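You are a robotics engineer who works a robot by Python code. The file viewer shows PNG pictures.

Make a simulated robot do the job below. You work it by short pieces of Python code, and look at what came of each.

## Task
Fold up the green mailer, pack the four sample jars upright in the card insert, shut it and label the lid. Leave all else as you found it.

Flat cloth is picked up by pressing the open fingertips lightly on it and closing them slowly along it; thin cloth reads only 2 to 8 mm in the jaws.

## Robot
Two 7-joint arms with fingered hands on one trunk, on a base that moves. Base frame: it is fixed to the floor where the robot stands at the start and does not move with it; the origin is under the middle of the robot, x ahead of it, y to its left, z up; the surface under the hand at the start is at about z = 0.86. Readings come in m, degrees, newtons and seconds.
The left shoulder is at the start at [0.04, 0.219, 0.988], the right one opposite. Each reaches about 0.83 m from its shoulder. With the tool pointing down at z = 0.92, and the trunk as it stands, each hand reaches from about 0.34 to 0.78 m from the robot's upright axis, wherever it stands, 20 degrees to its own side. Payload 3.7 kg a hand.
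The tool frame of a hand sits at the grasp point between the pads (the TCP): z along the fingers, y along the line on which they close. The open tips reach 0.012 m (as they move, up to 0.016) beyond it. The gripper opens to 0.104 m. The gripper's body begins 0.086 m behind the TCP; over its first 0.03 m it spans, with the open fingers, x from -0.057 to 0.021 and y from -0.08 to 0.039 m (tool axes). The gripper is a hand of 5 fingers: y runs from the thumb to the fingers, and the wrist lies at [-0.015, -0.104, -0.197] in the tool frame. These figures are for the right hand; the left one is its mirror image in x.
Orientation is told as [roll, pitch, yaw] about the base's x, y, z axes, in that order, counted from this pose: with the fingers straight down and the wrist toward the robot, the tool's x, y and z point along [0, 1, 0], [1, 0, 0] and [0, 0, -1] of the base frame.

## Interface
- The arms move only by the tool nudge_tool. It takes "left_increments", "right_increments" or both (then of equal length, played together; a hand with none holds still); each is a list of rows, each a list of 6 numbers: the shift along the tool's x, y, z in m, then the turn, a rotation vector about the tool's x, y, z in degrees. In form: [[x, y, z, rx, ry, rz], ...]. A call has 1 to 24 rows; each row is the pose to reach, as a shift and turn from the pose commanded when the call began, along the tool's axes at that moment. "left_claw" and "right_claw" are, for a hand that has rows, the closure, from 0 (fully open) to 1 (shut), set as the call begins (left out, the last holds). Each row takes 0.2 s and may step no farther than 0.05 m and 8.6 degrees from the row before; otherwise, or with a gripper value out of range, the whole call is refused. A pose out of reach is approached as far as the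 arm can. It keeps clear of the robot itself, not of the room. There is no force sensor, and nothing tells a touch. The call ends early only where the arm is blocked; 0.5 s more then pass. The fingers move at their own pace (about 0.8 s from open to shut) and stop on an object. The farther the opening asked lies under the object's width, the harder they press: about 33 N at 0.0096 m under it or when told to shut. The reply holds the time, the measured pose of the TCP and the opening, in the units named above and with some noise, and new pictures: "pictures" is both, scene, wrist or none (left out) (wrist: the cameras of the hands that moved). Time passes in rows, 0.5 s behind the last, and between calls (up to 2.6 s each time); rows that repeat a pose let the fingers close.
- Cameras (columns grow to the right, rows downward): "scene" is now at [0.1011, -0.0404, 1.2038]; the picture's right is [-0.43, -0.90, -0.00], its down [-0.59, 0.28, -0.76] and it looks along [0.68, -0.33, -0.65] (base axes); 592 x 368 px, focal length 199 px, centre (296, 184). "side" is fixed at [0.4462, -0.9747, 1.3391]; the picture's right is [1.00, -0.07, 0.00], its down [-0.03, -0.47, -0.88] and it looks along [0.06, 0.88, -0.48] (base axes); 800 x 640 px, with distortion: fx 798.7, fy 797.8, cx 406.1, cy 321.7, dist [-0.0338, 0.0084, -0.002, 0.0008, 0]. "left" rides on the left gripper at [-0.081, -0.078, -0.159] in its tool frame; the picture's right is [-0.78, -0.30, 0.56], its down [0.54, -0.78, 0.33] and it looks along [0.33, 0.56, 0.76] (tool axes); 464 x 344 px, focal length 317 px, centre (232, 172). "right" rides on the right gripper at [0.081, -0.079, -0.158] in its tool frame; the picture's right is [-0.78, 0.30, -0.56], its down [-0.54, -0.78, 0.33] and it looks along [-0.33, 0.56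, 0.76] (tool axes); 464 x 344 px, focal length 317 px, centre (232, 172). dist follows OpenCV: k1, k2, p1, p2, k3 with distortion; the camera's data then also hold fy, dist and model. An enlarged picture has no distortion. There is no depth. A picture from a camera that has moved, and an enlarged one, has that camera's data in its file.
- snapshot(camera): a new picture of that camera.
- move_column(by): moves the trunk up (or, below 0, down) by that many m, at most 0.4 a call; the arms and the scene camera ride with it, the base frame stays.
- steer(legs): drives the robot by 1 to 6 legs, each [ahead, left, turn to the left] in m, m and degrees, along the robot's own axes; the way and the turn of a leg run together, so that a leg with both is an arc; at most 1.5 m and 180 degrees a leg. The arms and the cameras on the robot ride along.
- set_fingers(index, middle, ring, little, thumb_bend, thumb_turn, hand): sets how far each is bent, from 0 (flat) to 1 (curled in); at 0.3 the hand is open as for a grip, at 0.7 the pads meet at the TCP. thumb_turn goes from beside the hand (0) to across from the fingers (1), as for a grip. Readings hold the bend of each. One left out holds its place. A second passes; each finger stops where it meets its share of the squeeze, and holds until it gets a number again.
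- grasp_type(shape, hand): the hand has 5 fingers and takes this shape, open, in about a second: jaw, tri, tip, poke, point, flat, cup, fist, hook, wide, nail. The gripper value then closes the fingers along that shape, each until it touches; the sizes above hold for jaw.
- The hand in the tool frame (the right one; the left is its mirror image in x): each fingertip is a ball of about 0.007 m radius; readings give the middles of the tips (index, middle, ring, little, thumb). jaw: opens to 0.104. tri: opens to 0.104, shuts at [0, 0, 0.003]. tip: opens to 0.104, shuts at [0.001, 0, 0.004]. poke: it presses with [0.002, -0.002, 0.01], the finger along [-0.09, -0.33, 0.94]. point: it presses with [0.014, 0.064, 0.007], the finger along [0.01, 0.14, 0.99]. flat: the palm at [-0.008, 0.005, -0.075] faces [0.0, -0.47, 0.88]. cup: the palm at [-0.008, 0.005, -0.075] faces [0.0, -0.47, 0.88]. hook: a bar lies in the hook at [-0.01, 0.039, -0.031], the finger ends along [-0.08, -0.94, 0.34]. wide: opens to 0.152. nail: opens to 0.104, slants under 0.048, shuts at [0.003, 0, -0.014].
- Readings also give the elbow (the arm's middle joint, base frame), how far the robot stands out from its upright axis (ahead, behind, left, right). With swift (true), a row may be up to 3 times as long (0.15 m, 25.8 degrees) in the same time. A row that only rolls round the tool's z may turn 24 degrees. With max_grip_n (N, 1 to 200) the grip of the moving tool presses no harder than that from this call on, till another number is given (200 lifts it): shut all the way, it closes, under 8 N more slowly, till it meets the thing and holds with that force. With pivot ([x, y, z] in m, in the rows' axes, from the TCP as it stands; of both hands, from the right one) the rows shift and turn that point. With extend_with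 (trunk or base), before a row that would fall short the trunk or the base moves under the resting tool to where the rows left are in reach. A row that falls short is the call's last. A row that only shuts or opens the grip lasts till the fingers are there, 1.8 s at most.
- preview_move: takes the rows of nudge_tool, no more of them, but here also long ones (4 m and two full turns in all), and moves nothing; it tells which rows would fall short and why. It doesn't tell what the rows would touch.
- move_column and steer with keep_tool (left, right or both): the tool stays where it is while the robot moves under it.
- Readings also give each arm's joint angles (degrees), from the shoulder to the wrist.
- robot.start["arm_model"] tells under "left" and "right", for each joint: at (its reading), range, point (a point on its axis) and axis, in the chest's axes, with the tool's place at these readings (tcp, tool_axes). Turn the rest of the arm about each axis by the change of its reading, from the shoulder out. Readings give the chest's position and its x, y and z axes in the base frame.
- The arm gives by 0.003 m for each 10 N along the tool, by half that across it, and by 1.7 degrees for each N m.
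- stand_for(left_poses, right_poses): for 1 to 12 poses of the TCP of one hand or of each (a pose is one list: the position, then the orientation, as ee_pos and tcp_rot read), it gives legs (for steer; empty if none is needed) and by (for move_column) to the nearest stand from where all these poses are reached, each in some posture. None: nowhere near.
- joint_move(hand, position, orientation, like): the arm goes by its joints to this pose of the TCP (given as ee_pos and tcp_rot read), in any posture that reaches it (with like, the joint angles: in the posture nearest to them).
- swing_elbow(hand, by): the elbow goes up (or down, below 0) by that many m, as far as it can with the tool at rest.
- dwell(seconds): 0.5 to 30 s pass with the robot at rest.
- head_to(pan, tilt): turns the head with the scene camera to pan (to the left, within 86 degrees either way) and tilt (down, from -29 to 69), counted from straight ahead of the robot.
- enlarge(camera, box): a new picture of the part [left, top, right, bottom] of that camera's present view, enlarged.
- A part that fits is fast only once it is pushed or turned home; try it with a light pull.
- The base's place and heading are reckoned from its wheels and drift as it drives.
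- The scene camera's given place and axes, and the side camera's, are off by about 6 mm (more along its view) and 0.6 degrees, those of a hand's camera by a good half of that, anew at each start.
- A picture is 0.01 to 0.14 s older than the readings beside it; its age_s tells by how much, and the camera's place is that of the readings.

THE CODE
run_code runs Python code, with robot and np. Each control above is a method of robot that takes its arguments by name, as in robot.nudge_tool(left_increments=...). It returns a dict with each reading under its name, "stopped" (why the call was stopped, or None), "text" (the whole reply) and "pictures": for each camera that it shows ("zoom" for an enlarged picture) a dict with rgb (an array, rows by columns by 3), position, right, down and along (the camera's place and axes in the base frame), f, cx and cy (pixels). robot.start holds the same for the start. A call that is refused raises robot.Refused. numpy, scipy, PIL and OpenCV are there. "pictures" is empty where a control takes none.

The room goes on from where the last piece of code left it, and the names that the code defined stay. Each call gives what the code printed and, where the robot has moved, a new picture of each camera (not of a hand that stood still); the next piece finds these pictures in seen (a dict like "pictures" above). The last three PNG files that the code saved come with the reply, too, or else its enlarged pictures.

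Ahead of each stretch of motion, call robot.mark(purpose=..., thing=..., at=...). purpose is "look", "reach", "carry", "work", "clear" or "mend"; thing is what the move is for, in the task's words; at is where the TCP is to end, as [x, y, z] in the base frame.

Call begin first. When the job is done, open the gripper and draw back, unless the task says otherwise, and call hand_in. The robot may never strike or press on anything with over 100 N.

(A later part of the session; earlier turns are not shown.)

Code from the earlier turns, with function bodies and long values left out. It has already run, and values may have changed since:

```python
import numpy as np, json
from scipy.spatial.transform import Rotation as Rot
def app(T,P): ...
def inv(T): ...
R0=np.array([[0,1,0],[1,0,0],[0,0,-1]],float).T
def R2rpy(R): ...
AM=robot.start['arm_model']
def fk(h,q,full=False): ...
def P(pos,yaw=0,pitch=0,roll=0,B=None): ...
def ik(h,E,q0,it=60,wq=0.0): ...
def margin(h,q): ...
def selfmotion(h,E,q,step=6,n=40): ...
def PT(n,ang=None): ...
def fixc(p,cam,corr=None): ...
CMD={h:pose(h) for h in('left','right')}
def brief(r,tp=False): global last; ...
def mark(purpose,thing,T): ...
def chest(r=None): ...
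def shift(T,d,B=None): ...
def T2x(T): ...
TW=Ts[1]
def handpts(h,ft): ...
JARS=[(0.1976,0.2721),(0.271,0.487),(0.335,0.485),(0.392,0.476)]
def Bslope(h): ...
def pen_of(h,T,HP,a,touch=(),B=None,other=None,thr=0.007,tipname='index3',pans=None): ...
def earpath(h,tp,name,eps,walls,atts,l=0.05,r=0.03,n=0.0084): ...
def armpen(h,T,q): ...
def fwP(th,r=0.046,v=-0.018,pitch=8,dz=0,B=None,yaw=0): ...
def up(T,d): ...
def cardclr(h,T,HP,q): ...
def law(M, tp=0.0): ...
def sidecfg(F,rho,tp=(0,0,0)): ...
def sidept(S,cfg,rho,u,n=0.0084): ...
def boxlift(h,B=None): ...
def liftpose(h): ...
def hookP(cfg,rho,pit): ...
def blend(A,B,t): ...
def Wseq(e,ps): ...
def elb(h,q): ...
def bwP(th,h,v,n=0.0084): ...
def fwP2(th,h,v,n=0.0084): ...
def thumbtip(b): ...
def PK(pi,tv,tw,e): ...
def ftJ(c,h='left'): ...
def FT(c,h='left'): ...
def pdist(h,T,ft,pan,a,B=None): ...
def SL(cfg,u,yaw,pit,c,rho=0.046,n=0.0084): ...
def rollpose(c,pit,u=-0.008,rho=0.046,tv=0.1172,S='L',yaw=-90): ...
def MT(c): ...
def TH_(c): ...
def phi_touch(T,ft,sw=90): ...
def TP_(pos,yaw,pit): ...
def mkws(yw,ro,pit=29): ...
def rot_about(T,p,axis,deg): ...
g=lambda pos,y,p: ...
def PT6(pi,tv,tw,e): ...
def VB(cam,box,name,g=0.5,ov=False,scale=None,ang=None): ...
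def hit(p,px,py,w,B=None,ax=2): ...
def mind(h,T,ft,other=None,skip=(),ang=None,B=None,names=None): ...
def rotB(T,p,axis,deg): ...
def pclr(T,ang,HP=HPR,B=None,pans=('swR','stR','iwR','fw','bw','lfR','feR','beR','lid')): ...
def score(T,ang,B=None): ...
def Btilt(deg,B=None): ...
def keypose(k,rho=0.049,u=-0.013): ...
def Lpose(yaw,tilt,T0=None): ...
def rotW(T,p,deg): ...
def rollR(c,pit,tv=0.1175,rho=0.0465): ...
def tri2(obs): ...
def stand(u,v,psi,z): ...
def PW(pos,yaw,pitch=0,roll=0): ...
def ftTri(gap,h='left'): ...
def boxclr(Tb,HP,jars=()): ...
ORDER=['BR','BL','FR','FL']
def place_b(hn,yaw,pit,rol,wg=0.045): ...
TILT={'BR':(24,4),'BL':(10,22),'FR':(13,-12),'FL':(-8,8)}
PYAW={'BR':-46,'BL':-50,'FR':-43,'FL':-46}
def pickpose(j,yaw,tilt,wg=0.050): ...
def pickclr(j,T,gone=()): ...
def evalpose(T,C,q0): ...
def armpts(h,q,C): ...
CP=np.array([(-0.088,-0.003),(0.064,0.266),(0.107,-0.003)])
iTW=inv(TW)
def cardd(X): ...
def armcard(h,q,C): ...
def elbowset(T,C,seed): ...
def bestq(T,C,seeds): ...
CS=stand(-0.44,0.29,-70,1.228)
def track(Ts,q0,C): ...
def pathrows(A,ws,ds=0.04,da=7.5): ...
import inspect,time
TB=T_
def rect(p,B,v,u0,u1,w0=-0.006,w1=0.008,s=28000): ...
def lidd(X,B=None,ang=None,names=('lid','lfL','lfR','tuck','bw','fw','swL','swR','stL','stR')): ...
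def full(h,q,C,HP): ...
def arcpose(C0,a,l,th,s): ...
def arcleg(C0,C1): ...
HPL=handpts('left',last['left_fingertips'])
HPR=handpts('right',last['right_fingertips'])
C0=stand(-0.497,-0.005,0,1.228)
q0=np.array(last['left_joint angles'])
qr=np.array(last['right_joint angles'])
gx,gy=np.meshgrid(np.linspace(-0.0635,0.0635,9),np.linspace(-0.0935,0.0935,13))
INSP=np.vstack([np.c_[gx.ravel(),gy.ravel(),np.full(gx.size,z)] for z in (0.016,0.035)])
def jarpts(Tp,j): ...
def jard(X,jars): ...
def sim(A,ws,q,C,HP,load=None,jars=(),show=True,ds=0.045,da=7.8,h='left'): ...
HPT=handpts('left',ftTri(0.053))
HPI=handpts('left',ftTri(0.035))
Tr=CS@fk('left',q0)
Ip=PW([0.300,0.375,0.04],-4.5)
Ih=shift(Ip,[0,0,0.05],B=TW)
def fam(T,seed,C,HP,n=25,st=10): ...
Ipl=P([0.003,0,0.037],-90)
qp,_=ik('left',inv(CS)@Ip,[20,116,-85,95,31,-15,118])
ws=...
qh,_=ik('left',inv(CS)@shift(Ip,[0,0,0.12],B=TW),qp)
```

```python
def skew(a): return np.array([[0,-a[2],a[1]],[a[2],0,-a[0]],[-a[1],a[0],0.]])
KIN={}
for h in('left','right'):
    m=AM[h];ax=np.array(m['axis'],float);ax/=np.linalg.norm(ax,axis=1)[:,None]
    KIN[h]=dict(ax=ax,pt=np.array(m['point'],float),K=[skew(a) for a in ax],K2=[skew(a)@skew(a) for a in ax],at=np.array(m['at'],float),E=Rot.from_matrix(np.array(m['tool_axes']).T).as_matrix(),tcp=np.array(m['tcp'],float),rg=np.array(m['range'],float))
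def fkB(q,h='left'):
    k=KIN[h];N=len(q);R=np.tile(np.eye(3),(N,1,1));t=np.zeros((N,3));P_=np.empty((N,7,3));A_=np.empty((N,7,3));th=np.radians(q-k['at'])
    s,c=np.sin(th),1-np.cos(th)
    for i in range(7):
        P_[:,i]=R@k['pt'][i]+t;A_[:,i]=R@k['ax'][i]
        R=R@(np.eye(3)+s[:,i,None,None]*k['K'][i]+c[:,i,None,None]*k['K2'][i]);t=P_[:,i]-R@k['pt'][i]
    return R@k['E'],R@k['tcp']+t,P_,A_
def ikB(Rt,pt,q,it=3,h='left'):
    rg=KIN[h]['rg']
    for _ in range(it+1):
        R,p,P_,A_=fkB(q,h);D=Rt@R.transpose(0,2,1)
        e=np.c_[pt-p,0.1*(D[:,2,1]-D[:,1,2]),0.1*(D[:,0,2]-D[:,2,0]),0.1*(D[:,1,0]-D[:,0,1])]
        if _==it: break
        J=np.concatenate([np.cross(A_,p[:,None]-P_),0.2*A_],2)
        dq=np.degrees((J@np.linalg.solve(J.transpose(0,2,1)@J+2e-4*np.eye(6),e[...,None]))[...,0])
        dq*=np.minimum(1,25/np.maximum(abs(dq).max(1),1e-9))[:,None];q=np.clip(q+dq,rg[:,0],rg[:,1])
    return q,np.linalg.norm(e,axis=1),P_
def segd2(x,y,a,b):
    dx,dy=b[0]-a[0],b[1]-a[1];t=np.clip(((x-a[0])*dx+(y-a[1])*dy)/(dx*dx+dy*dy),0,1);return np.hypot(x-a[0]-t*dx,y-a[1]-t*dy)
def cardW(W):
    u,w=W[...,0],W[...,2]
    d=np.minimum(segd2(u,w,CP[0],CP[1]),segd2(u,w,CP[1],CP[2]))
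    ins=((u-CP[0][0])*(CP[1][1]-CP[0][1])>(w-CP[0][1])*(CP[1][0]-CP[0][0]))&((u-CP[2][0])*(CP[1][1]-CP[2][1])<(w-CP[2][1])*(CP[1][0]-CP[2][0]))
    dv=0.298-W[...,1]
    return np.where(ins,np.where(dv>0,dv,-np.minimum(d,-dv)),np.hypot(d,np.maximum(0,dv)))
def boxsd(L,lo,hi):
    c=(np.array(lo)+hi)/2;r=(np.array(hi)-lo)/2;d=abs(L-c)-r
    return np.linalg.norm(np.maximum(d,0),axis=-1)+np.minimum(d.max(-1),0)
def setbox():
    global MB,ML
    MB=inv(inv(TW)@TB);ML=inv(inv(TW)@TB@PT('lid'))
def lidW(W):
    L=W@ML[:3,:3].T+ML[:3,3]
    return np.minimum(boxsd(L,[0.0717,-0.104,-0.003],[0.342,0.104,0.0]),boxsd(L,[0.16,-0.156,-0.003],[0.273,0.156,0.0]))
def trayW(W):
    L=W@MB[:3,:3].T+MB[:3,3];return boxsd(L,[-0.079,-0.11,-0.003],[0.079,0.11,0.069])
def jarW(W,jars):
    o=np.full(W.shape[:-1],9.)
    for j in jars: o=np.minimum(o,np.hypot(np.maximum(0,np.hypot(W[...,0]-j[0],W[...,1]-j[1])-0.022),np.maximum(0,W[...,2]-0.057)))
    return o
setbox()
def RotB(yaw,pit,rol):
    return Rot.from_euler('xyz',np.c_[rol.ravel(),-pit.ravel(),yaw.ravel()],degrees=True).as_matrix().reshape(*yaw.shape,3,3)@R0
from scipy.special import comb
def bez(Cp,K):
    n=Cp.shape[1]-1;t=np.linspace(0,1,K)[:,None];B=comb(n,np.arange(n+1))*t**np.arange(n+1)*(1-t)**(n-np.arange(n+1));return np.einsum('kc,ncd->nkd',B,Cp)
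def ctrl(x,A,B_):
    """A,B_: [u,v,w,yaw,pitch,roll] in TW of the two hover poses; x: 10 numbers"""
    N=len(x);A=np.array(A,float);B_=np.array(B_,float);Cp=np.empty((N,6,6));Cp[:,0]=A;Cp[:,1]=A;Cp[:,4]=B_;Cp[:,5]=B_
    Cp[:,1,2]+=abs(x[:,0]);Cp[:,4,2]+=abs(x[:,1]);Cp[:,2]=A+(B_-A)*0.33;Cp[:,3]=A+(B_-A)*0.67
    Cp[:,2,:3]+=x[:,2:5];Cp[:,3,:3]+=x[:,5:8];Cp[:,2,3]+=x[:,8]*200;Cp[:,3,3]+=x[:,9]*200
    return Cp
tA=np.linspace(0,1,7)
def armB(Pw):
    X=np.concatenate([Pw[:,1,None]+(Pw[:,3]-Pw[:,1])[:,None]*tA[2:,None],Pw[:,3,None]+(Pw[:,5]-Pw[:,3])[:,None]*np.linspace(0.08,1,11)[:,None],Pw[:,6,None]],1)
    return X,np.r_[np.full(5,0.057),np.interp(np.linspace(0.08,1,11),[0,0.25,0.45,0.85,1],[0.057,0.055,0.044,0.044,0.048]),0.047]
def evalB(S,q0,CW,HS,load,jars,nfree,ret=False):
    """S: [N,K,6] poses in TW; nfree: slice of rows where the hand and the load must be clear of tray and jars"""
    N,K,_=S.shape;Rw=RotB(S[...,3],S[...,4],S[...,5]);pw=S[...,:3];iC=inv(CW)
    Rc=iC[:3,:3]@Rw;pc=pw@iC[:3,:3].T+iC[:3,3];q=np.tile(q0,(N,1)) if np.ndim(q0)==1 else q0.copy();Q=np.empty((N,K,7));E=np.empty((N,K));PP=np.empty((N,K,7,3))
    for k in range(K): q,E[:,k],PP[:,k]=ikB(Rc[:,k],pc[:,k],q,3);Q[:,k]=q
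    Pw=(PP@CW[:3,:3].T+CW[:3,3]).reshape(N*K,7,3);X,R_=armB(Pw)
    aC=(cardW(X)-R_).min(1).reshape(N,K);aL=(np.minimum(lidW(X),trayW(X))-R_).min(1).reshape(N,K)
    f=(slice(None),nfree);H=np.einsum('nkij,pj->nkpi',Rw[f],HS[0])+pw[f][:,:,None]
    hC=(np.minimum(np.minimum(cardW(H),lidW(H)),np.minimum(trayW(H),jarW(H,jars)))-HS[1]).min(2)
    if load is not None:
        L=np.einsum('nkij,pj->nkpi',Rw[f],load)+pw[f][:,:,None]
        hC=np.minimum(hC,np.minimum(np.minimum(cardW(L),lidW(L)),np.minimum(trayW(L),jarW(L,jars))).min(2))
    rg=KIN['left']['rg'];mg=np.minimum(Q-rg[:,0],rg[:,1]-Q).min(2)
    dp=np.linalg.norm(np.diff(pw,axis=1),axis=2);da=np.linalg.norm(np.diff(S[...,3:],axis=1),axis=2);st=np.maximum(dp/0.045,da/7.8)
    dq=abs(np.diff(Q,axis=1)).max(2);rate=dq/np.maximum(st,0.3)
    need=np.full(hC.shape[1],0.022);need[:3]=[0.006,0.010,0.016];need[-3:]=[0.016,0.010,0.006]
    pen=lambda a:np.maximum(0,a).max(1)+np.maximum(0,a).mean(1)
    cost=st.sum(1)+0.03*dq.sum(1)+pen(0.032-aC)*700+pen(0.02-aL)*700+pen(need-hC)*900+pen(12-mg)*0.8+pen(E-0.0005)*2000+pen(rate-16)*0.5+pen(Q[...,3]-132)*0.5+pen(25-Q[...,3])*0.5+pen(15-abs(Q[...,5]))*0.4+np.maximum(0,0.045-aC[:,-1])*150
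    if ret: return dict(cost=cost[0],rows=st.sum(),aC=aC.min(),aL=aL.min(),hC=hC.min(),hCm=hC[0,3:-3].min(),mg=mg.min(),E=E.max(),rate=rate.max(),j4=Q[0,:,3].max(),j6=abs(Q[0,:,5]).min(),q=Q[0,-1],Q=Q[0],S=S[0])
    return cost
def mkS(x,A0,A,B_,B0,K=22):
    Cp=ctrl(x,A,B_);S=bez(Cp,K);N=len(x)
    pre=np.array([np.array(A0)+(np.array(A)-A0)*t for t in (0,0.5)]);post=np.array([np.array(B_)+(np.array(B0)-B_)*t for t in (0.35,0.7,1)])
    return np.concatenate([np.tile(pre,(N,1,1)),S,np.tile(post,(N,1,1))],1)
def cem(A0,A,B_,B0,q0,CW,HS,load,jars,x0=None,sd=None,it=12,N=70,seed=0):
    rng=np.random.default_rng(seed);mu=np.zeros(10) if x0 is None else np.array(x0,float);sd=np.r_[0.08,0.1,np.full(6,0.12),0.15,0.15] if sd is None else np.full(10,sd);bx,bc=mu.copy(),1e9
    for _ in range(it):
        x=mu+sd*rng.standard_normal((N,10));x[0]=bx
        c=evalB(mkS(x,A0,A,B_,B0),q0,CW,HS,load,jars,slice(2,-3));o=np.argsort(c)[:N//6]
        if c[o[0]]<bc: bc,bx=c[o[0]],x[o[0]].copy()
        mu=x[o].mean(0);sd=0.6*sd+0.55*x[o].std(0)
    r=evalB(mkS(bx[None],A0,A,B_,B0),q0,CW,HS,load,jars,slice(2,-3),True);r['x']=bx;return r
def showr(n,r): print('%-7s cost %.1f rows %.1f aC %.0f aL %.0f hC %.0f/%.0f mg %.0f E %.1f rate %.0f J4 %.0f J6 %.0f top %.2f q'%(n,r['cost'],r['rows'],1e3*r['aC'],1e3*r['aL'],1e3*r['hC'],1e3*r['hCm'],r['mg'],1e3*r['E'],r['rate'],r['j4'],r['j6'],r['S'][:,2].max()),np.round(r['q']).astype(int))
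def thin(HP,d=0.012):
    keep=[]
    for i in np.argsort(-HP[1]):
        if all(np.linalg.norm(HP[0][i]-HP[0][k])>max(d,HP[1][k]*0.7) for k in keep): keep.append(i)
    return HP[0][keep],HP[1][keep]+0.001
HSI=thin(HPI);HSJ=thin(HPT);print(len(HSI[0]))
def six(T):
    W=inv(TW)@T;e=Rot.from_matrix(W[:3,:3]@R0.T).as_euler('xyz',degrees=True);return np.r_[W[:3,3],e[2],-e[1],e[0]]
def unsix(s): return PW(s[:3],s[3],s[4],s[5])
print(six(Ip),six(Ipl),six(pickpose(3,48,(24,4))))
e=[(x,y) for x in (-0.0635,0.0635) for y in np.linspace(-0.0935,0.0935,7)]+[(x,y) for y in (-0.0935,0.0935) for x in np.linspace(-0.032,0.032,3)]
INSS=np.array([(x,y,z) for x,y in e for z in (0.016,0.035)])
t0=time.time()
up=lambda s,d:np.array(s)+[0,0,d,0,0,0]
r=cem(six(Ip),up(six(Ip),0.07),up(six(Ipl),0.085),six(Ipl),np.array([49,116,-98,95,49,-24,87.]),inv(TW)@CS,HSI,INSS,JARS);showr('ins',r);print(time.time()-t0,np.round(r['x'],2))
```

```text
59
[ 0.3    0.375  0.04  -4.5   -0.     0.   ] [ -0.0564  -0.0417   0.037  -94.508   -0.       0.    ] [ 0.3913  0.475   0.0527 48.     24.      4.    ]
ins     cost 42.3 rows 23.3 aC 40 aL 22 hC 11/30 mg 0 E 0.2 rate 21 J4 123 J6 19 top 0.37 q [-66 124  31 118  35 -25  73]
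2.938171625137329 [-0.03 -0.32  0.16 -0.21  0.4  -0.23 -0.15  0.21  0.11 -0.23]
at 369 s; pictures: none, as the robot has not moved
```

```python
def family(T,C,seeds_):
    for s in seeds_:
        q,e=ik('left',inv(C)@T,s)
        if e>1e-3: continue
        qs=selfmotion('left',inv(C)@T,q,10,30)
        qs=[q for q in qs if armcard('left',q,C)>0.028 and margin('left',q).min()>8]
        if qs: return np.array(qs)
    return None
def cem2(A0,A,B_,B0,fam_,CW,HS,load,jars,it=12,N=80,seed=0):
    rng=np.random.default_rng(seed);mu=np.zeros(10);sd=np.r_[0.08,0.1,np.full(6,0.12),0.15,0.15];bx,bc,bi=mu.copy(),1e9,0;pr=np.ones(len(fam_))
    for _ in range(it):
        x=mu+sd*rng.standard_normal((N,10));x[0]=bx;ii=rng.choice(len(fam_),N,p=pr/pr.sum());ii[0]=bi
        c=evalB(mkS(x,A0,A,B_,B0),fam_[ii],CW,HS,load,jars,slice(2,-3));o=np.argsort(c)[:N//6]
        if c[o[0]]<bc: bc,bx,bi=c[o[0]],x[o[0]].copy(),ii[o[0]]
        mu=x[o].mean(0);sd=0.6*sd+0.55*x[o].std(0);pr=0.6*pr/pr.sum()+0.4*np.bincount(ii[o],minlength=len(fam_))/len(o)+0.002
    r=evalB(mkS(bx[None],A0,A,B_,B0),fam_[bi],CW,HS,load,jars,slice(2,-3),True);r['x']=bx;r['q0']=fam_[bi];return r
def standS(sv,psi,u0=-0.44,z=1.228):
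    o=Rot.from_euler('z',psi,degrees=True).apply([0.039,0.221,0]);return stand(u0,sv-o[1],psi,z)
sds=[np.array(s,float) for s in ([49,116,-98,95,49,-24,87],[100,80,-110,90,50,-40,60],[120,60,-110,70,20,-60,110],[60,80,-90,70,46,-67,123])]
def jarload(s,j):
    return jarpts(unsix(s),JARS[j])[[0,2,4,6,8,10,24,26,28,30,32,34]]
t0=time.time();RES={}
for psi in (-40,-55,-70):
    for sv in (0.36,0.46):
        C=standS(sv,psi);CW=inv(TW)@C;print('STAND',psi,sv,np.round(CW[:2,3],3))
        f=family(Ip,C,sds)
        if f is not None:
            r=cem2(six(Ip),up(six(Ip),0.07),up(six(Ipl),0.085),six(Ipl),f,CW,HSI,INSS,JARS,it=10);showr('ins',r);print('      from',np.round(r['q0']).astype(int));RES[psi,sv,'ins']=r
        for yw in (-50,48):
            T=pickpose(3,yw,TILT['BR']);f=family(T,C,sds);Tp=TB@place_b('BR',PYAW['BR'],*TILT['BR'])
            if f is None: print('j4',yw,'none');continue
            r=cem2(six(T),up(six(T),0.07),up(six(Tp),0.085),six(Tp),f,CW,HSJ,jarload(six(T),3),JARS[:3],it=10);showr('j4 %d'%yw,r);print('      from',np.round(r['q0']).astype(int));RES[psi,sv,yw]=r
print(time.time()-t0)
```

```text
STAND -40 0.36 [-0.44   0.216]
j4 -50 none
j4 48 none
STAND -40 0.46 [-0.44   0.316]
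j4 -50 none
j4 48 none
STAND -55 0.36 [-0.44   0.265]
ins     cost 139.9 rows 28.6 aC -63 aL 22 hC 11/26 mg 4 E 0.1 rate 16 J4 114 J6 31 top 0.39 q [ 38  43 -48 110  50 -66  11]
      from [ 23 102 -61  92  55 -31  77]
j4 -50 none
j4 48 none
STAND -55 0.46 [-0.44   0.365]
j4 -50 none
j4 48 none
STAND -70 0.36 [-0.44   0.321]
ins     cost 72.8 rows 20.1 aC 47 aL 22 hC -5/-5 mg 0 E 1.9 rate 17 J4 132 J6 13 top 0.26 q [-66 131  30 112  36 -22  77]
      from [ 35 113 -87  96  46 -24  97]
j4 -50 none
j4 48   cost 57.4 rows 37.4 aC 21 aL 42 hC 12/104 mg 23 E 0.1 rate 14 J4 118 J6 35 top 0.53 q [  74   46 -106  111    7  -84  106]
      from [ 53  95 -96  70  44 -72 120]
STAND -70 0.46 [-0.44   0.421]
ins     cost 104.1 rows 28.3 aC -41 aL 22 hC 11/31 mg 24 E 0.0 rate 12 J4 100 J6 47 top 0.43 q [ 68  48 -82  90  60 -47  25]
      from [ 66 103 -96  96  49 -47  84]
j4 -50  cost 52.7 rows 29.7 aC 25 aL 43 hC 11/36 mg 31 E 1.0 rate 17 J4 104 J6 9 top 0.47 q [  81   31 -110   88   16  -73  105]
      from [  40  101 -110   60   69   41   47]
j4 48   cost 29.4 rows 24.3 aC 30 aL 43 hC 12/27 mg 12 E 0.0 rate 9 J4 108 J6 71 top 0.35 q [  85   29 -117   88   19  -71  110]
      from [  92   82 -131   66   47  -81  121]
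21.019153356552124
at 369 s; pictures: none, as the robot has not moved
```

```python
t0=time.time()
def insload(s):
    Tn=unsix(s);T0=PW([0.300,0.375,0.04],-4.5);return app(inv(Tn)@T0,INSS)
for psi in (-72,-88):
    for sv in (0.42,0.50,0.58):
        C=standS(sv,psi);CW=inv(TW)@C;print('STAND',psi,sv,np.round(CW[:2,3],3))
        for rol in (-20,0,20):
            s0=six(Ip)+[0,0,0,0,0,rol];s1=six(Ipl)+[0,0,0,0,0,rol]
            f=family(unsix(s0),C,sds)
            if f is None: continue
            r=cem2(s0,up(s0,0.07),up(s1,0.085),s1,f,CW,HSI,insload(s0),JARS,it=11);showr('ins %d'%rol,r);print('      from',np.round(r['q0']).astype(int));RES[psi,sv,'ins',rol]=r
        T=pickpose(3,48,TILT['BR']);f=family(T,C,sds);Tp=TB@place_b('BR',PYAW['BR'],*TILT['BR'])
        if f is None: print('j4 none');continue
        r=cem2(six(T),up(six(T),0.07),up(six(Tp),0.085),six(Tp),f,CW,HSJ,jarload(six(T),3),JARS[:3],it=10);showr('j4',r);print('      from',np.round(r['q0']).astype(int));RES[psi,sv,48]=r
print(time.time()-t0)
```

```text
STAND -72 0.42 [-0.44   0.389]
ins -20 cost 169.6 rows 19.5 aC 36 aL -43 hC -17/-8 mg 0 E 19.1 rate 15 J4 107 J6 2 top 0.26 q [-66 144  18  88  42  16  94]
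      from [  53  113 -102   94   37  -11  111]
ins 0   cost 90.5 rows 28.4 aC -24 aL 22 hC 11/36 mg 30 E 0.0 rate 18 J4 104 J6 37 top 0.38 q [ 71  56 -89 100  58 -44  32]
      from [  66  110 -100   97   49  -42   84]
ins 20  cost 109.2 rows 24.5 aC 49 aL 71 hC 11/53 mg 0 E 31.5 rate 11 J4 112 J6 37 top 0.42 q [-66 147  31 107  32 -40  84]
      from [ 14 104 -56  95  51 -56  86]
j4      cost 220.2 rows 23.3 aC -79 aL -7 hC -17/-17 mg 16 E 0.1 rate 17 J4 117 J6 54 top 0.15 q [ 35  30 -46  98 -12 -78  65]
      from [-11  91 -28  69  45 -78 120]
STAND -72 0.5 [-0.44   0.469]
ins -20 cost 172.3 rows 30.8 aC -27 aL -43 hC -16/102 mg 9 E 0.1 rate 21 J4 99 J6 24 top 0.44 q [ 43  26 -22  67  60 -71  -9]
      from [ 59 106 -98  94  45 -23 103]
ins 0   cost 93.8 rows 24.5 aC -35 aL 22 hC 11/23 mg 21 E 0.0 rate 7 J4 105 J6 48 top 0.40 q [ 66  42 -77  80  62 -48  19]
      from [ 66  99 -95  94  49 -51  86]
j4      cost 29.6 rows 25.3 aC 31 aL 43 hC 12/22 mg 17 E 0.0 rate 9 J4 109 J6 66 top 0.39 q [  83   26 -115   76   22  -66  106]
      from [  90   78 -130   62   51  -82  121]
STAND -72 0.58 [-0.44   0.549]
ins -20 cost 112.9 rows 23.6 aC 20 aL -43 hC -16/22 mg 21 E 0.0 rate 10 J4 95 J6 32 top 0.41 q [ 64  17 -39  30  74 -59 -23]
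      from [ 42  96 -75  90  46 -32 105]
ins 0   cost 27.1 rows 21.6 aC 31 aL 22 hC 11/22 mg 14 E 0.0 rate 8 J4 99 J6 34 top 0.36 q [  84   26 -107   52   94  -34    6]
      from [ 107   87 -133   87   51  -56   88]
ins 20  cost 25.4 rows 22.3 aC 35 aL 70 hC 11/24 mg 18 E 0.0 rate 7 J4 83 J6 41 top 0.36 q [  86   23 -112   62   58  -41   34]
      from [  99   73 -129   78   55  -71   81]
j4 none
STAND -88 0.42 [-0.44   0.451]
ins -20 cost 115.3 rows 22.0 aC 44 aL -43 hC -16/2 mg 2 E 0.0 rate 12 J4 99 J6 1 top 0.35 q [-64 123  19  88   6  13 123]
      from [  58  125 -116   94    8   -8  146]
ins 0   cost 37.4 rows 23.6 aC 48 aL 22 hC 11/40 mg 3 E 0.1 rate 15 J4 111 J6 19 top 0.39 q [-63 122  25 100  53 -19  65]
      from [  60  122 -107   97   49  -34   94]
ins 20  cost 37.8 rows 23.8 aC 58 aL 70 hC 11/32 mg 1 E 0.0 rate 10 J4 124 J6 40 top 0.37 q [-65 131  25 107  32 -41  82]
      from [ 11 114 -76  95  57 -41 101]
j4      cost 38.8 rows 28.9 aC 28 aL 43 hC 12/27 mg 18 E 0.0 rate 13 J4 107 J6 77 top 0.41 q [  77   54 -106   98   14  -77  107]
      from [  87  106 -126   69   45  -78  120]
STAND -88 0.5 [-0.44   0.531]
ins -20 cost 140.6 rows 23.1 aC 22 aL -43 hC -16/-7 mg 2 E 0.3 rate 28 J4 99 J6 17 top 0.26 q [  91   55 -123   67  141  -26  -20]
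      from [  74  120 -113   94   44  -23  104]
ins 0   cost 63.0 rows 24.9 aC 63 aL 22 hC 11/46 mg 0 E 7.2 rate 16 J4 102 J6 2 top 0.42 q [-66 145  13  80 130  -2   8]
      from [ 13 113 -74  94  52 -28 115]
ins 20  cost 52.3 rows 33.3 aC 22 aL 70 hC 11/36 mg 29 E 0.1 rate 14 J4 93 J6 43 top 0.44 q [  84   53 -108   87   43  -50   46]
      from [  82  104 -110   89   48  -71   79]
j4      cost 31.2 rows 25.7 aC 32 aL 43 hC 12/22 mg 16 E 0.0 rate 10 J4 94 J6 68 top 0.34 q [  78   43 -106   76   19  -68  103]
      from [  89   94 -130   62   51  -82  121]
STAND -88 0.58 [-0.44   0.611]
ins -20 cost 111.7 rows 28.5 aC 30 aL -43 hC -16/98 mg 11 E 0.1 rate 19 J4 96 J6 30 top 0.53 q [ 59  27 -12  30  57 -64 -25]
      from [  71  109 -107   90   45  -30  109]
ins 0   cost 40.1 rows 24.0 aC 22 aL 22 hC 11/24 mg 31 E 0.0 rate 9 J4 91 J6 43 top 0.40 q [ 71  42 -80  52  77 -43   5]
      from [  82  102 -108   87   51  -56   89]
ins 20  cost 31.5 rows 23.7 aC 29 aL 70 hC 11/26 mg 12 E 0.0 rate 8 J4 92 J6 48 top 0.36 q [ 75  40 -89  62  49 -48  26]
      from [  81   91 -108   78   52  -73   79]
j4 none
78.38646245002747
at 369 s; pictures: none, as the robot has not moved
```

```python
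yaws=list(range(-90,91,10))
print('yaw     ',' '.join('%4d'%y for y in yaws))
for j,gone in ((3,()),(1,('jar4',)),(2,('jar4',)),(2,('jar4','jar2')),(1,('jar4','jar3')),(0,('jar4','jar3','jar2'))):
    for hn in ('BR','BL','FR','FL'):
        print('j%d %s g%d'%(j+1,hn,len(gone)),' '.join('%4.0f'%(1000*pickclr(j,pickpose(j,y,TILT[hn]),gone)[0]) for y in yaws))
for i,hn in enumerate(ORDER):
    print(hn,[ (y,round(1000*boxclr(place_b(hn,y,*TILT[hn]),HPT,ORDER[:i])[0],1)) for y in (-70,-60,-50,-40,-30)])
```

```text
yaw       -90  -80  -70  -60  -50  -40  -30  -20  -10    0   10   20   30   40   50   60   70   80   90
j4 BR g0   22   27   21   13    5   -4   -9   -9   -9   -9   -9   -0    8   14   20   27   17  -12  -20
j4 BL g0   30   23   15    7   -0   -7   -8   -8   -8   -8   -5    1    7   14   16  -14  -20  -20  -29
j4 FR g0  -24    1    4   10    8    1   -6   -8   -8   -8   -8   -4    3   11   19   21   20   20   11
j4 FL g0   28   24   21   14    7    1   -5   -8   -8   -8   -6    1    7   14   15   -5  -20  -20  -20
j2 BR g1   32   31   25   13    2   -4   -5  -17  -25  -28  -25  -18   -5    9   14   20   26   33   39
j2 BL g1   25    9   -3   -9  -10   -5    0   -3   -3   -4   -6   -5   -1    4   11   17   24   31   34
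j2 FR g1   20   20   21   17   11    4   -1   -4   -4   -2   -3   -3   -1    5   13   19   26   33   39
j2 FL g1   33   30   25   18   11    3   -5   -7   -7   -7   -7   -7   -5    2   10   18   26   33   39
j3 BR g1   39   36   30   23   15    6   -3   -9   -9   -9   -9   -3    6   14   21   27   32   32   18
j3 BL g1   38   32   24   16    9    1   -5   -8   -8   -8   -4    2    8   14   21   28   15   -9  -20
j3 FR g1   33   38   31   24   17   11    4   -3   -8   -8   -8   -5    1    9   17   25   23   21   20
j3 FL g1   39   37   31   24   17   10    4   -1   -5   -5   -3    1    7   14   21   28   34   19    6
j3 BR g2   79   84   90   76   65   59   58   46   38   35   38   46   58   76   97   98   74   45   18
j3 BL g2   88   72   61   54   54   58   68   68   72   80   83   82   81   82   73   43   15   -9  -20
j3 FR g2   33   58   61   67   74   82   82   81   82   71   63   60   62   68   79   94  107   91   68
j3 FL g2   85   81   79   77   77   78   76   72   70   70   72   74   76   79   72   52   34   19    6
j2 BR g2   73   50   29   13    2   -4   -5  -17  -25  -28  -25  -18   -5   12   34   59   86   91   82
j2 BL g2   25    9   -3   -9  -10   -5    5    5    9   17   30   46   65   87  111  107   79   55   34
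j2 FR g2   97  109   91   74   61   51   45   35   19    7   -0   -3   -1    5   16   31   49   71   95
j2 FL g2   70   61   56   54   56   61   71   83   83   84   87   93  100  109  120  116   98   83   70
j1 BR g3    1  -20  -20  -20  -37  -46  -46  -46  -46  -21    8   29   40   48   52   55   59   64   68
j1 BL g3  -20  -20  -24  -40  -46  -46  -35   -9   15   39   59   64   70   77   83   82   81   81   82
j1 FR g3   58   37   18    2  -11  -20  -18  -37  -46  -46  -46  -24    2   22   32   35   35   36   40
j1 FL g3   -2  -11  -14    6   28   20   15   13   16   23   34   46   58   71   78   75   71   66   63
BR [(-70, np.float64(1.3)), (-60, np.float64(4.6)), (-50, np.float64(6.2)), (-40, np.float64(3.1)), (-30, np.float64(0.8))]
BL [(-70, np.float64(-4.5)), (-60, np.float64(0.5)), (-50, np.float64(5.3)), (-40, np.float64(0.9)), (-30, np.float64(-2.7))]
FR [(-70, np.float64(0.8)), (-60, np.float64(2.4)), (-50, np.float64(4.9)), (-40, np.float64(5.4)), (-30, np.float64(0.2))]
FL [(-70, np.float64(1.1)), (-60, np.float64(4.2)), (-50, np.float64(8.2)), (-40, np.float64(5.2)), (-30, np.float64(-1.8))]
at 369 s; pictures: none, as the robot has not moved
```

```python
def chain_(C,rol,opts,verbose=True,it=9):
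    CW=inv(TW)@C;out=[]
    s0=six(Ip)+[0,0,0,0,0,rol];s1=six(Ipl)+[0,0,0,0,0,rol];f=family(unsix(s0),C,sds)
    r=cem2(s0,up(s0,0.07),up(s1,0.085),s1,f,CW,HSI,insload(s0),JARS,it=12);showr('ins',r);print('      from',np.round(r['q0']).astype(int));out.append(r)
    q=r['q'];sp=s1;left_=[0,1,2,3];tot=r['cost']
    for hn,op in zip(ORDER,opts):
        best_=None;Tp=six(TB@place_b(hn,PYAW[hn],*TILT[hn]))
        for j,yw in op:
            if j not in left_: continue
            sj=six(pickpose(j,yw,TILT[hn]));oth=[JARS[k] for k in left_ if k!=j]
            r1=cem(sp,up(sp,0.07),up(sj,0.06),sj,q,CW,HSJ,None,oth+[JARS[j]],it=it,N=60)
            r2=cem(sj,up(sj,0.07),up(Tp,0.085),Tp,r1['q'],CW,HSJ,jarload(sj,j),oth,it=it,N=60)
            if verbose: print('   ',hn,'j%d'%(j+1),yw,'%.0f %.0f'%(r1['cost'],r2['cost']))
            if best_ is None or r1['cost']+r2['cost']<best_[0]: best_=(r1['cost']+r2['cost'],j,yw,r1,r2)
        c,j,yw,r1,r2=best_;showr('>j%d %d'%(j+1,yw),r1);showr(hn,r2);q=r2['q'];sp=Tp;left_.remove(j);tot+=c;out+=[r1,r2]
    print('TOTAL',round(tot));return out
t0=time.time()
opts=[[(3,48),(0,40)],[(3,45),(1,65),(0,20),(2,55)],[(2,55),(2,-55),(1,-60),(1,60)],[(0,-45),(0,10),(1,-46),(1,20),(2,-46)]]
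ch=chain_(standS(0.52,-73),20,opts);print(time.time()-t0)
```

```text
ins     cost 28.0 rows 21.6 aC 31 aL 70 hC 11/23 mg 10 E 0.0 rate 8 J4 111 J6 45 top 0.36 q [  90   33 -117   82   48  -45   48]
      from [ 110   86 -137   87   49  -72   80]
    BR j4 48 29 28
    BR j1 40 90 69
>j4 48  cost 28.8 rows 23.6 aC 33 aL 70 hC 25/25 mg 13 E 0.0 rate 10 J4 97 J6 45 top 0.32 q [  92   75 -134   60   55  -82  122]
BR      cost 28.2 rows 24.4 aC 33 aL 43 hC 12/23 mg 12 E 0.0 rate 10 J4 107 J6 62 top 0.34 q [  86   22 -121   70   27  -62  108]
    BL j2 65 38 37
    BL j1 20 61 52
    BL j3 55 29 28
>j3 55  cost 28.9 rows 23.9 aC 33 aL 43 hC 11/29 mg 14 E 0.0 rate 10 J4 98 J6 62 top 0.32 q [  90   72 -130   48   76  -92  102]
BL      cost 28.0 rows 24.3 aC 33 aL 65 hC 13/27 mg 12 E 0.0 rate 10 J4 98 J6 77 top 0.35 q [  93   29 -124   90   41  -77   93]
    FR j2 -60 77 66
    FR j2 60 69 62
>j2 60  cost 69.2 rows 21.5 aC -2 aL 65 hC 11/20 mg 5 E 0.0 rate 9 J4 106 J6 77 top 0.23 q [ 106   99 -132  101   42  -98  147]
FR      cost 61.7 rows 24.5 aC -2 aL 59 hC 16/35 mg 6 E 0.0 rate 8 J4 108 J6 56 top 0.36 q [  85   26 -113   77   32  -56  111]
    FL j1 -45 32 26
    FL j1 10 35 28
>j1 -45 cost 31.9 rows 15.8 aC 20 aL 59 hC 34/42 mg 16 E 0.0 rate 11 J4 128 J6 56 top 0.24 q [ 108   89 -127  101   57  -56   50]
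FL      cost 25.6 rows 13.6 aC 20 aL 94 hC 16/24 mg 20 E 0.0 rate 10 J4 121 J6 56 top 0.20 q [  94   31 -117   87   63  -69   87]
TOTAL 330
32.91958999633789
at 369 s; pictures: none, as the robot has not moved
```

```python
t0=time.time()
opts=[[(3,48)],[(2,55),(2,40)],[(0,-75),(0,45),(0,70)],[(1,-70),(1,-46),(1,-10),(1,30),(1,60)]]
ch1=chain_(standS(0.52,-73),20,opts)
opts=[[(3,48)],[(1,65),(1,50),(1,80)],[(2,55),(2,20),(2,-20),(2,-43)],[(0,-45),(0,-20)]]
ch2=chain_(standS(0.52,-73),20,opts);print(time.time()-t0)
```

```text
ins     cost 28.0 rows 21.6 aC 31 aL 70 hC 11/23 mg 10 E 0.0 rate 8 J4 111 J6 45 top 0.36 q [  90   33 -117   82   48  -45   48]
      from [ 110   86 -137   87   49  -72   80]
    BR j4 48 29 28
>j4 48  cost 28.8 rows 23.6 aC 33 aL 70 hC 25/25 mg 13 E 0.0 rate 10 J4 97 J6 45 top 0.32 q [  92   75 -134   60   55  -82  122]
BR      cost 28.2 rows 24.4 aC 33 aL 43 hC 12/23 mg 12 E 0.0 rate 10 J4 107 J6 62 top 0.34 q [  86   22 -121   70   27  -62  108]
    BL j3 55 29 28
    BL j3 40 27 26
>j3 40  cost 27.4 rows 22.6 aC 42 aL 43 hC 11/28 mg 11 E 0.0 rate 9 J4 109 J6 62 top 0.30 q [ 101   80 -136   65   64  -88  101]
BL      cost 25.7 rows 20.7 aC 42 aL 65 hC 13/27 mg 11 E 0.0 rate 9 J4 123 J6 77 top 0.26 q [  93   30 -123   90   41  -77   92]
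    FR j1 -75 42 39
    FR j1 45 95 82
    FR j1 70 79 67
>j1 -75 cost 41.5 rows 19.3 aC 16 aL 65 hC 11/24 mg 15 E 0.0 rate 17 J4 97 J6 23 top 0.31 q [  90   99 -119   88  149  -23  -57]
FR      cost 38.6 rows 20.4 aC 16 aL 59 hC 16/35 mg 15 E 0.0 rate 16 J4 93 J6 23 top 0.39 q [  82   27 -108   77   31  -57  109]
    FL j2 -70 36 33
    FL j2 -46 40 38
    FL j2 -10 63 48
    FL j2 30 51 42
    FL j2 60 37 33
>j2 -70 cost 36.2 rows 26.4 aC 37 aL 59 hC 22/22 mg 27 E 0.0 rate 18 J4 94 J6 35 top 0.32 q [  76  116 -104   89  109  -35  -38]
FL      cost 33.4 rows 26.4 aC 36 aL 94 hC 16/44 mg 27 E 0.0 rate 15 J4 92 J6 35 top 0.36 q [  91   32 -112   87   61  -72   85]
TOTAL 288
ins     cost 28.0 rows 21.6 aC 31 aL 70 hC 11/23 mg 10 E 0.0 rate 8 J4 111 J6 45 top 0.36 q [  90   33 -117   82   48  -45   48]
      from [ 110   86 -137   87   49  -72   80]
    BR j4 48 29 28
>j4 48  cost 28.8 rows 23.6 aC 33 aL 70 hC 25/25 mg 13 E 0.0 rate 10 J4 97 J6 45 top 0.32 q [  92   75 -134   60   55  -82  122]
BR      cost 28.2 rows 24.4 aC 33 aL 43 hC 12/23 mg 12 E 0.0 rate 10 J4 107 J6 62 top 0.34 q [  86   22 -121   70   27  -62  108]
    BL j2 65 38 37
    BL j2 50 36 35
    BL j2 80 45 57
>j2 50  cost 36.1 rows 23.1 aC 37 aL 43 hC 11/33 mg 3 E 0.0 rate 10 J4 101 J6 62 top 0.30 q [ 106   83 -137   77   66 -100  114]
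BL      cost 34.7 rows 19.2 aC 37 aL 65 hC 13/23 mg 1 E 0.0 rate 9 J4 117 J6 76 top 0.25 q [  94   29 -125   90   42  -76   93]
    FR j3 55 53 50
    FR j3 20 96 72
    FR j3 -20 53 43
    FR j3 -43 70 60
>j3 -20 cost 53.4 rows 33.4 aC 25 aL 65 hC 11/27 mg 22 E 0.3 rate 18 J4 95 J6 0 top 0.56 q [ 40 112 -99  88 120  14  16]
FR      cost 42.7 rows 28.6 aC 36 aL 59 hC 16/61 mg 24 E 0.1 rate 17 J4 93 J6 4 top 0.42 q [  82   27 -107   77   30  -57  108]
    FL j1 -45 33 26
    FL j1 -20 40 32
>j1 -45 cost 32.5 rows 16.2 aC 20 aL 59 hC 33/33 mg 15 E 0.0 rate 10 J4 129 J6 56 top 0.24 q [ 100   89 -119  101   57  -56   50]
FL      cost 25.6 rows 13.3 aC 20 aL 94 hC 16/29 mg 17 E 0.0 rate 12 J4 121 J6 56 top 0.19 q [  90   32 -110   87   59  -73   84]
TOTAL 310
77.03503584861755
at 369 s; pictures: none, as the robot has not moved
```

```python
G1=(0.008,0.168)
def cardW(W):
    u,w=W[...,0],W[...,2]
    d=np.minimum(segd2(u,w,CP[0],CP[1]),segd2(u,w,G1,CP[2]))
    ins=((u-CP[0][0])*(CP[1][1]-CP[0][1])>(w-CP[0][1])*(CP[1][0]-CP[0][0]))&((u-CP[2][0])*(G1[1]-CP[2][1])<(w-CP[2][1])*(G1[0]-CP[2][0]))
    dv=0.298-W[...,1]
    return np.where(ins,np.where(dv>0,dv,-np.minimum(d,-dv)),np.hypot(d,np.maximum(0,dv)))
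def cardd(X): return cardW(app(iTW,X))
t0=time.time()
opts=[[(3,48)],[(2,40)],[(0,-75),(0,-62),(0,-88)],[(1,-70),(1,60),(1,45)]]
for sv,psi in ((0.52,-73),(0.53,-66)):
    print('STAND',sv,psi);ch1=chain_(standS(sv,psi),20,opts)
print(time.time()-t0)
```

```text
STAND 0.52 -73
ins     cost 28.4 rows 21.9 aC 31 aL 70 hC 11/24 mg 10 E 0.0 rate 8 J4 118 J6 44 top 0.35 q [  90   33 -117   82   48  -44   48]
      from [ 110   86 -137   87   49  -72   80]
    BR j4 48 29 28
>j4 48  cost 29.5 rows 23.6 aC 33 aL 70 hC 27/54 mg 12 E 0.0 rate 10 J4 121 J6 44 top 0.27 q [  92   75 -135   60   55  -82  122]
BR      cost 28.2 rows 24.4 aC 33 aL 43 hC 12/23 mg 12 E 0.0 rate 10 J4 107 J6 62 top 0.34 q [  87   22 -121   70   27  -62  108]
    BL j3 40 28 26
>j3 40  cost 27.5 rows 22.6 aC 43 aL 43 hC 11/24 mg 11 E 0.0 rate 9 J4 110 J6 62 top 0.30 q [ 101   80 -136   65   64  -88  101]
BL      cost 25.7 rows 20.7 aC 43 aL 65 hC 13/27 mg 11 E 0.0 rate 9 J4 123 J6 77 top 0.26 q [  93   30 -123   90   41  -77   92]
    FR j1 -75 42 39
    FR j1 -62 47 44
    FR j1 -88 39 39
>j1 -88 cost 39.1 rows 18.5 aC 27 aL 65 hC 11/23 mg 3 E 0.0 rate 18 J4 99 J6 38 top 0.34 q [  85   94 -115   78  161  -38  -75]
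FR      cost 38.9 rows 20.1 aC 27 aL 59 hC 16/42 mg 3 E 0.0 rate 18 J4 90 J6 38 top 0.36 q [  84   27 -110   77   31  -57  110]
    FL j2 -70 35 37
    FL j2 60 37 34
    FL j2 45 46 38
>j2 60  cost 37.3 rows 21.5 aC 24 aL 59 hC 24/24 mg 10 E 0.0 rate 9 J4 112 J6 57 top 0.26 q [ 102   99 -119   83   68  -93  117]
FL      cost 33.7 rows 19.1 aC 23 aL 94 hC 16/30 mg 8 E 0.0 rate 9 J4 111 J6 74 top 0.22 q [  89   33 -109   87   59  -74   84]
TOTAL 288
STAND 0.53 -66
ins     cost 25.5 rows 22.4 aC 32 aL 70 hC 11/30 mg 17 E 0.0 rate 7 J4 90 J6 44 top 0.37 q [  89   25 -116   78   49  -44   45]
      from [ 101   76 -130   84   51  -70   80]
    BR j4 48 33 31
>j4 48  cost 32.9 rows 23.7 aC 29 aL 70 hC 25/25 mg 13 E 0.0 rate 13 J4 104 J6 44 top 0.36 q [  90   66 -134   56   57  -81  121]
BR      cost 30.6 rows 25.0 aC 29 aL 43 hC 12/31 mg 13 E 0.0 rate 9 J4 94 J6 59 top 0.37 q [  87   13 -124   66   29  -59  108]
    BL j3 40 26 26
>j3 40  cost 26.5 rows 21.3 aC 43 aL 43 hC 11/22 mg 11 E 0.0 rate 10 J4 110 J6 59 top 0.27 q [  98   69 -136   62   67  -86  100]
BL      cost 25.7 rows 21.1 aC 43 aL 65 hC 13/44 mg 11 E 0.0 rate 9 J4 109 J6 74 top 0.30 q [  94   21 -126   87   43  -74   93]
    FR j1 -75 41 37
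    FR j1 -62 50 43
    FR j1 -88 38 36
>j1 -88 cost 38.2 rows 15.8 aC 28 aL 65 hC 11/36 mg 0 E 0.0 rate 18 J4 117 J6 39 top 0.30 q [  98   84 -129   75  164  -39  -77]
FR      cost 36.1 rows 17.2 aC 28 aL 59 hC 16/32 mg 0 E 0.0 rate 16 J4 112 J6 39 top 0.29 q [  88   17 -119   74   36  -52  114]
    FL j2 -70 42 36
    FL j2 60 26 25
    FL j2 45 37 29
>j2 60  cost 26.2 rows 20.7 aC 33 aL 59 hC 24/24 mg 12 E 0.0 rate 10 J4 104 J6 52 top 0.28 q [ 113   89 -133   80   71  -90  118]
FL      cost 24.7 rows 19.9 aC 33 aL 94 hC 16/41 mg 10 E 0.0 rate 10 J4 107 J6 67 top 0.25 q [  94   22 -118   84   65  -67   85]
TOTAL 266
77.6694483757019
at 369 s; pictures: none, as the robot has not moved
```

```python
HPt=thin(HPT,0.006)
def scanhole(hn,others,yaws,pits=(-16,-8,0,8,16),rols=(-16,-8,0,8,16,24)):
    for y in yaws:
        row=[(p,r,1000*boxclr(place_b(hn,y,p,r),HPT,others)[0]) for p in pits for r in rols]
        print(hn,y,[(p,r,round(c,1)) for p,r,c in sorted(row,key=lambda t:-t[2])[:7] if c>3])
scanhole('FR',['BR','BL'],range(-150,31,15))
```

```text
FR -150 []
FR -135 [(16, 24, np.float64(3.5))]
FR -120 [(16, 24, np.float64(3.1))]
FR -105 []
FR -90 []
FR -75 []
FR -60 [(16, -16, np.float64(4.3)), (16, -8, np.float64(3.4))]
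FR -45 [(16, -16, np.float64(7.4)), (16, -8, np.float64(5.9)), (8, -16, np.float64(5.5)), (8, -8, np.float64(3.7)), (0, -16, np.float64(3.5))]
FR -30 []
FR -15 []
FR 0 []
FR 15 []
FR 30 []
at 369 s; pictures: none, as the robot has not moved
```

```python
t0=time.time()
opts=[[(3,48),(3,58)],[(1,55),(1,68)],[(2,40),(2,55),(2,70),(2,-65)],[(0,-45),(0,-35)]]
ch2=chain_(standS(0.53,-66),20,opts)
opts=[[(3,52)],[(2,42)],[(1,75),(1,90),(0,-78)],[(0,-45),(1,60)]]
ch3=chain_(standS(0.52,-64),20,opts)
print(time.time()-t0)
```

```text
ins     cost 25.5 rows 22.4 aC 32 aL 70 hC 11/30 mg 17 E 0.0 rate 7 J4 90 J6 44 top 0.37 q [  89   25 -116   78   49  -44   45]
      from [ 101   76 -130   84   51  -70   80]
    BR j4 48 33 31
    BR j4 58 48 42
>j4 48  cost 32.9 rows 23.7 aC 29 aL 70 hC 25/25 mg 13 E 0.0 rate 13 J4 104 J6 44 top 0.36 q [  90   66 -134   56   57  -81  121]
BR      cost 30.6 rows 25.0 aC 29 aL 43 hC 12/31 mg 13 E 0.0 rate 9 J4 94 J6 59 top 0.37 q [  87   13 -124   66   29  -59  108]
    BL j2 55 31 32
    BL j2 68 36 35
>j2 55  cost 31.3 rows 23.4 aC 42 aL 43 hC 11/32 mg 7 E 0.0 rate 8 J4 96 J6 59 top 0.31 q [ 100   71 -136   70   74  -98  115]
BL      cost 31.6 rows 22.5 aC 42 aL 65 hC 13/31 mg 6 E 0.0 rate 9 J4 93 J6 74 top 0.35 q [  94   20 -126   87   44  -74   93]
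    FR j3 40 58 49
    FR j3 55 38 36
    FR j3 70 27 28
    FR j3 -65 120 122
>j3 70  cost 26.7 rows 22.1 aC 35 aL 65 hC 11/35 mg 12 E 0.0 rate 8 J4 108 J6 74 top 0.30 q [ 101   77 -135   76   59  -89  147]
FR      cost 28.0 rows 24.2 aC 35 aL 59 hC 16/34 mg 12 E 0.0 rate 8 J4 119 J6 52 top 0.33 q [  88   17 -119   74   36  -52  113]
    FL j1 -45 31 24
    FL j1 -35 36 28
>j1 -45 cost 31.0 rows 16.6 aC 22 aL 59 hC 30/30 mg 14 E 0.0 rate 8 J4 112 J6 51 top 0.28 q [ 110   78 -133   99   60  -51   53]
FL      cost 24.2 rows 14.1 aC 22 aL 94 hC 16/29 mg 14 E 0.0 rate 8 J4 110 J6 51 top 0.25 q [  97   21 -122   84   68  -64   86]
TOTAL 262
ins     cost 26.5 rows 22.4 aC 31 aL 70 hC 11/36 mg 17 E 0.0 rate 7 J4 97 J6 45 top 0.38 q [  89   25 -115   81   48  -45   46]
      from [ 101   75 -130   85   51  -69   80]
    BR j4 52 39 34
>j4 52  cost 39.1 rows 25.5 aC 23 aL 70 hC 27/40 mg 15 E 0.0 rate 9 J4 87 J6 45 top 0.38 q [  87   63 -131   52   59  -82  120]
BR      cost 34.3 rows 23.9 aC 23 aL 43 hC 12/22 mg 15 E 0.0 rate 11 J4 110 J6 61 top 0.36 q [  87   13 -122   70   27  -61  108]
    BL j3 42 26 24
>j3 42  cost 25.7 rows 21.5 aC 41 aL 43 hC 11/27 mg 12 E 0.0 rate 10 J4 114 J6 61 top 0.29 q [  97   68 -135   60   68  -86  100]
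BL      cost 24.2 rows 21.1 aC 41 aL 65 hC 13/23 mg 12 E 0.0 rate 9 J4 101 J6 75 top 0.28 q [  94   20 -126   89   42  -75   94]
    FR j2 75 43 41
    FR j2 90 40 37
    FR j1 -78 43 38
>j2 90  cost 39.8 rows 24.4 aC 33 aL 65 hC 11/21 mg 4 E 0.0 rate 8 J4 111 J6 75 top 0.33 q [ 101   74 -135   79   72 -100  164]
FR      cost 37.2 rows 24.1 aC 33 aL 59 hC 16/30 mg 2 E 0.0 rate 8 J4 115 J6 52 top 0.30 q [  89   16 -120   77   35  -52  115]
    FL j1 -45 31 25
>j1 -45 cost 31.4 rows 15.6 aC 21 aL 59 hC 25/25 mg 12 E 0.0 rate 11 J4 123 J6 50 top 0.23 q [ 112   77 -135   99   60  -50   52]
FL      cost 24.9 rows 14.1 aC 21 aL 94 hC 16/29 mg 12 E 0.0 rate 7 J4 111 J6 50 top 0.25 q [  99   20 -124   87   68  -63   88]
TOTAL 283
80.01420378684998
at 369 s; pictures: none, as the robot has not moved
```

```python
CS=standS(0.53,-66);CW=inv(TW)@CS;print(np.round(CW[:3,3],3))
leg=arcleg(C0,CS);print(leg)
for s in np.linspace(0,1,9):
    C=arcpose(C0,*leg,s);print(np.round(app(inv(TW),C[:3,3]),3),full('left',q0,C,HPL),full('right',qr,C,HPR),np.round(app(inv(TW),(C@fk('left',q0))[:3,3]),3),np.round(app(inv(TW),(C@fk('right',qr))[:3,3]),3))
print('if the leg were straight');
for s in np.linspace(0.2,1,5):
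    D=np.eye(4);D[:3,:3]=Rot.from_euler('z',leg[2]*s,degrees=True).as_matrix();D[:2,3]=np.array(leg[:2])*s;C=C0@D
    print(np.round(app(inv(TW),C[:3,3]),3),full('left',q0,C,HPL),full('right',qr,C,HPR))
sr=six(CS@fk('left',q0));print(np.round(sr,3))
s0=six(Ip)+[0,0,0,0,0,20];s1=six(Ipl)+[0,0,0,0,0,20]
for sd_ in (0,1):
    r=cem(sr,sr+[0,0,0.002,0,0,0],up(s0,0.06),s0,q0,CW,HSI,None,JARS,it=14,seed=sd_);showr('app',r)
    r2=cem(s0,up(s0,0.07),up(s1,0.085),s1,r['q'],CW,HSI,insload(s0),JARS,it=14);showr('ins',r2)
```

```text
[-0.44   0.476  0.365]
[-0.2263328430000334, 0.4591967865846977, -66.0]
[-0.497 -0.005  0.365] [103 161 116  67  35] [526 143 445  67  15] [-0.062  0.139  0.165] [-0.092 -0.208  0.179]
[-0.521  0.054  0.365] [101 155 108  69  35] [540 188 453  89  15] [-0.07   0.135  0.165] [-0.15  -0.204  0.179]
[-0.536  0.116  0.365] [ 99 150 101  75  35] [551 236 458  96  15] [-0.078  0.131  0.165] [-0.206 -0.193  0.179]
[-0.543  0.18   0.365] [ 95 144  97  83  35] [559 271 461 117  15] [-0.087  0.129  0.165] [-0.26  -0.173  0.179]
[-0.54   0.244  0.365] [ 91 139  93  93  35] [563 294 460 149  15] [-0.096  0.128  0.165] [-0.311 -0.146  0.179]
[-0.528  0.307  0.365] [ 87 135  92 101  35] [563 323 457 184  15] [-0.105  0.128  0.165] [-0.357 -0.113  0.179]
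[-0.507  0.367  0.365] [ 79 130  94 106  35] [561 355 452 218  15] [-0.114  0.13   0.165] [-0.398 -0.072  0.179]
[-0.477  0.424  0.365] [ 66 127  97 113  35] [556 385 444 249  15] [-0.123  0.133  0.165] [-0.433 -0.027  0.179]
[-0.44   0.476  0.365] [ 60 124 103 122  35] [550 411 435 276  15] [-0.131  0.137  0.165] [-0.461  0.024  0.179]
if the leg were straight
[-0.542  0.087  0.365] [110 155 114  81  35] [556 228 464  94  15]
[-0.588  0.179  0.365] [134 162 136 104  35] [594 301 491 155  15]
[-0.633  0.271  0.365] [177 193 181 140  35] [644 390 531 266  15]
[-0.678  0.362  0.365] [202 230 247 191  35] [707 514 591 401  15]
[-0.723  0.454  0.365] [230 280 329 283  35] [784 655 674 548  15]
[  -0.131    0.137    0.165 -143.974    7.906    0.526]
app     cost 24.8 rows 19.5 aC 35 aL 111 hC 76/76 mg 12 E 0.0 rate 11 J4 116 J6 43 top 0.31 q [ 104   75 -135   84   52  -69   81]
ins     cost 24.4 rows 21.4 aC 35 aL 70 hC 11/22 mg 12 E 0.0 rate 7 J4 105 J6 43 top 0.35 q [  90   25 -117   78   50  -43   46]
app     cost 24.9 rows 19.5 aC 34 aL 111 hC 56/56 mg 15 E 0.0 rate 9 J4 114 J6 43 top 0.27 q [ 103   76 -132   84   52  -69   80]
ins     cost 24.5 rows 21.6 aC 34 aL 70 hC 11/25 mg 15 E 0.0 rate 7 J4 107 J6 44 top 0.34 q [  89   25 -116   78   50  -44   45]
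at 369 s; pictures: none, as the robot has not moved
```

```python
pre_side=fixc(robot.snapshot(camera='side')['pictures']['side'],'side')
Cold=chest();TLend=CS@fk('left',q0)
mark('reach','card insert',TLend)
r=robot.move_column(by=0.056);last=r;print(r['stopped'],r['chest position'])
r=robot.steer(legs=[leg]);last=r;print(r['stopped'],r['text'][:400])
Cn=chest();print(np.round(six(Cn@np.diag([1,1,1,1.]))[:3],4),np.round(T2x(inv(TW)@Cn),4))
for h in('left','right'): CMD[h]=Cn@inv(Cold)@CMD[h]
brief(r)
```

```text
None [-0.1226, -0.1662, 1.2249]
None clock: 373.7
left_ee_pos: [0.2834, -0.1512, 1.0249]
left_tcp_rot: [0.1, -8.2, -161.8]
left_finger_gap: 0.0
left_shape: point
left_bend: [0.29, 1.0, 1.0, 1.0, 0.98, 0.87]
left_fingertips: [[-0.014, 0.0626, 0.0006], [0.0107, -0.0072, -0.0571], [0.0248, -0.0102, -0.0624], [0.0369, -0.0104, -0.0668], [-0.0187, 0.0307, -0.0274]]
left_joint angles: [101.5, 58.8, -108.2, 109.4, 122.7, -42.7, -44.0]
left_
[-0.4294  0.4715  0.3622] [ -0.4294   0.4715 -65.2463]
t=373.7 stop=None chest z 1.225
 left [-0.0711  0.175   0.162 ] rpy [   0.1   -8.2 -138.7] err(mm,deg) [0.4 2.9 3.2] [-0.2  0.1  0.1] gap 0.0000 point q [ 102.   59. -108.  109.  123.  -43.  -44.] elb [0.12 0.53 0.39]
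 right [-0.389   0.0304  0.1776] rpy [-3.6 12.3  1.1] err(mm,deg) [0.6 1.  2.7] [-0.  0. -0.] gap 0.0961 point q [  49.   46.  -30.  120.   77. -101.   -9.] elb [-0.69  0.07  0.23]
at 374 s; pictures: scene, right, left, side
```

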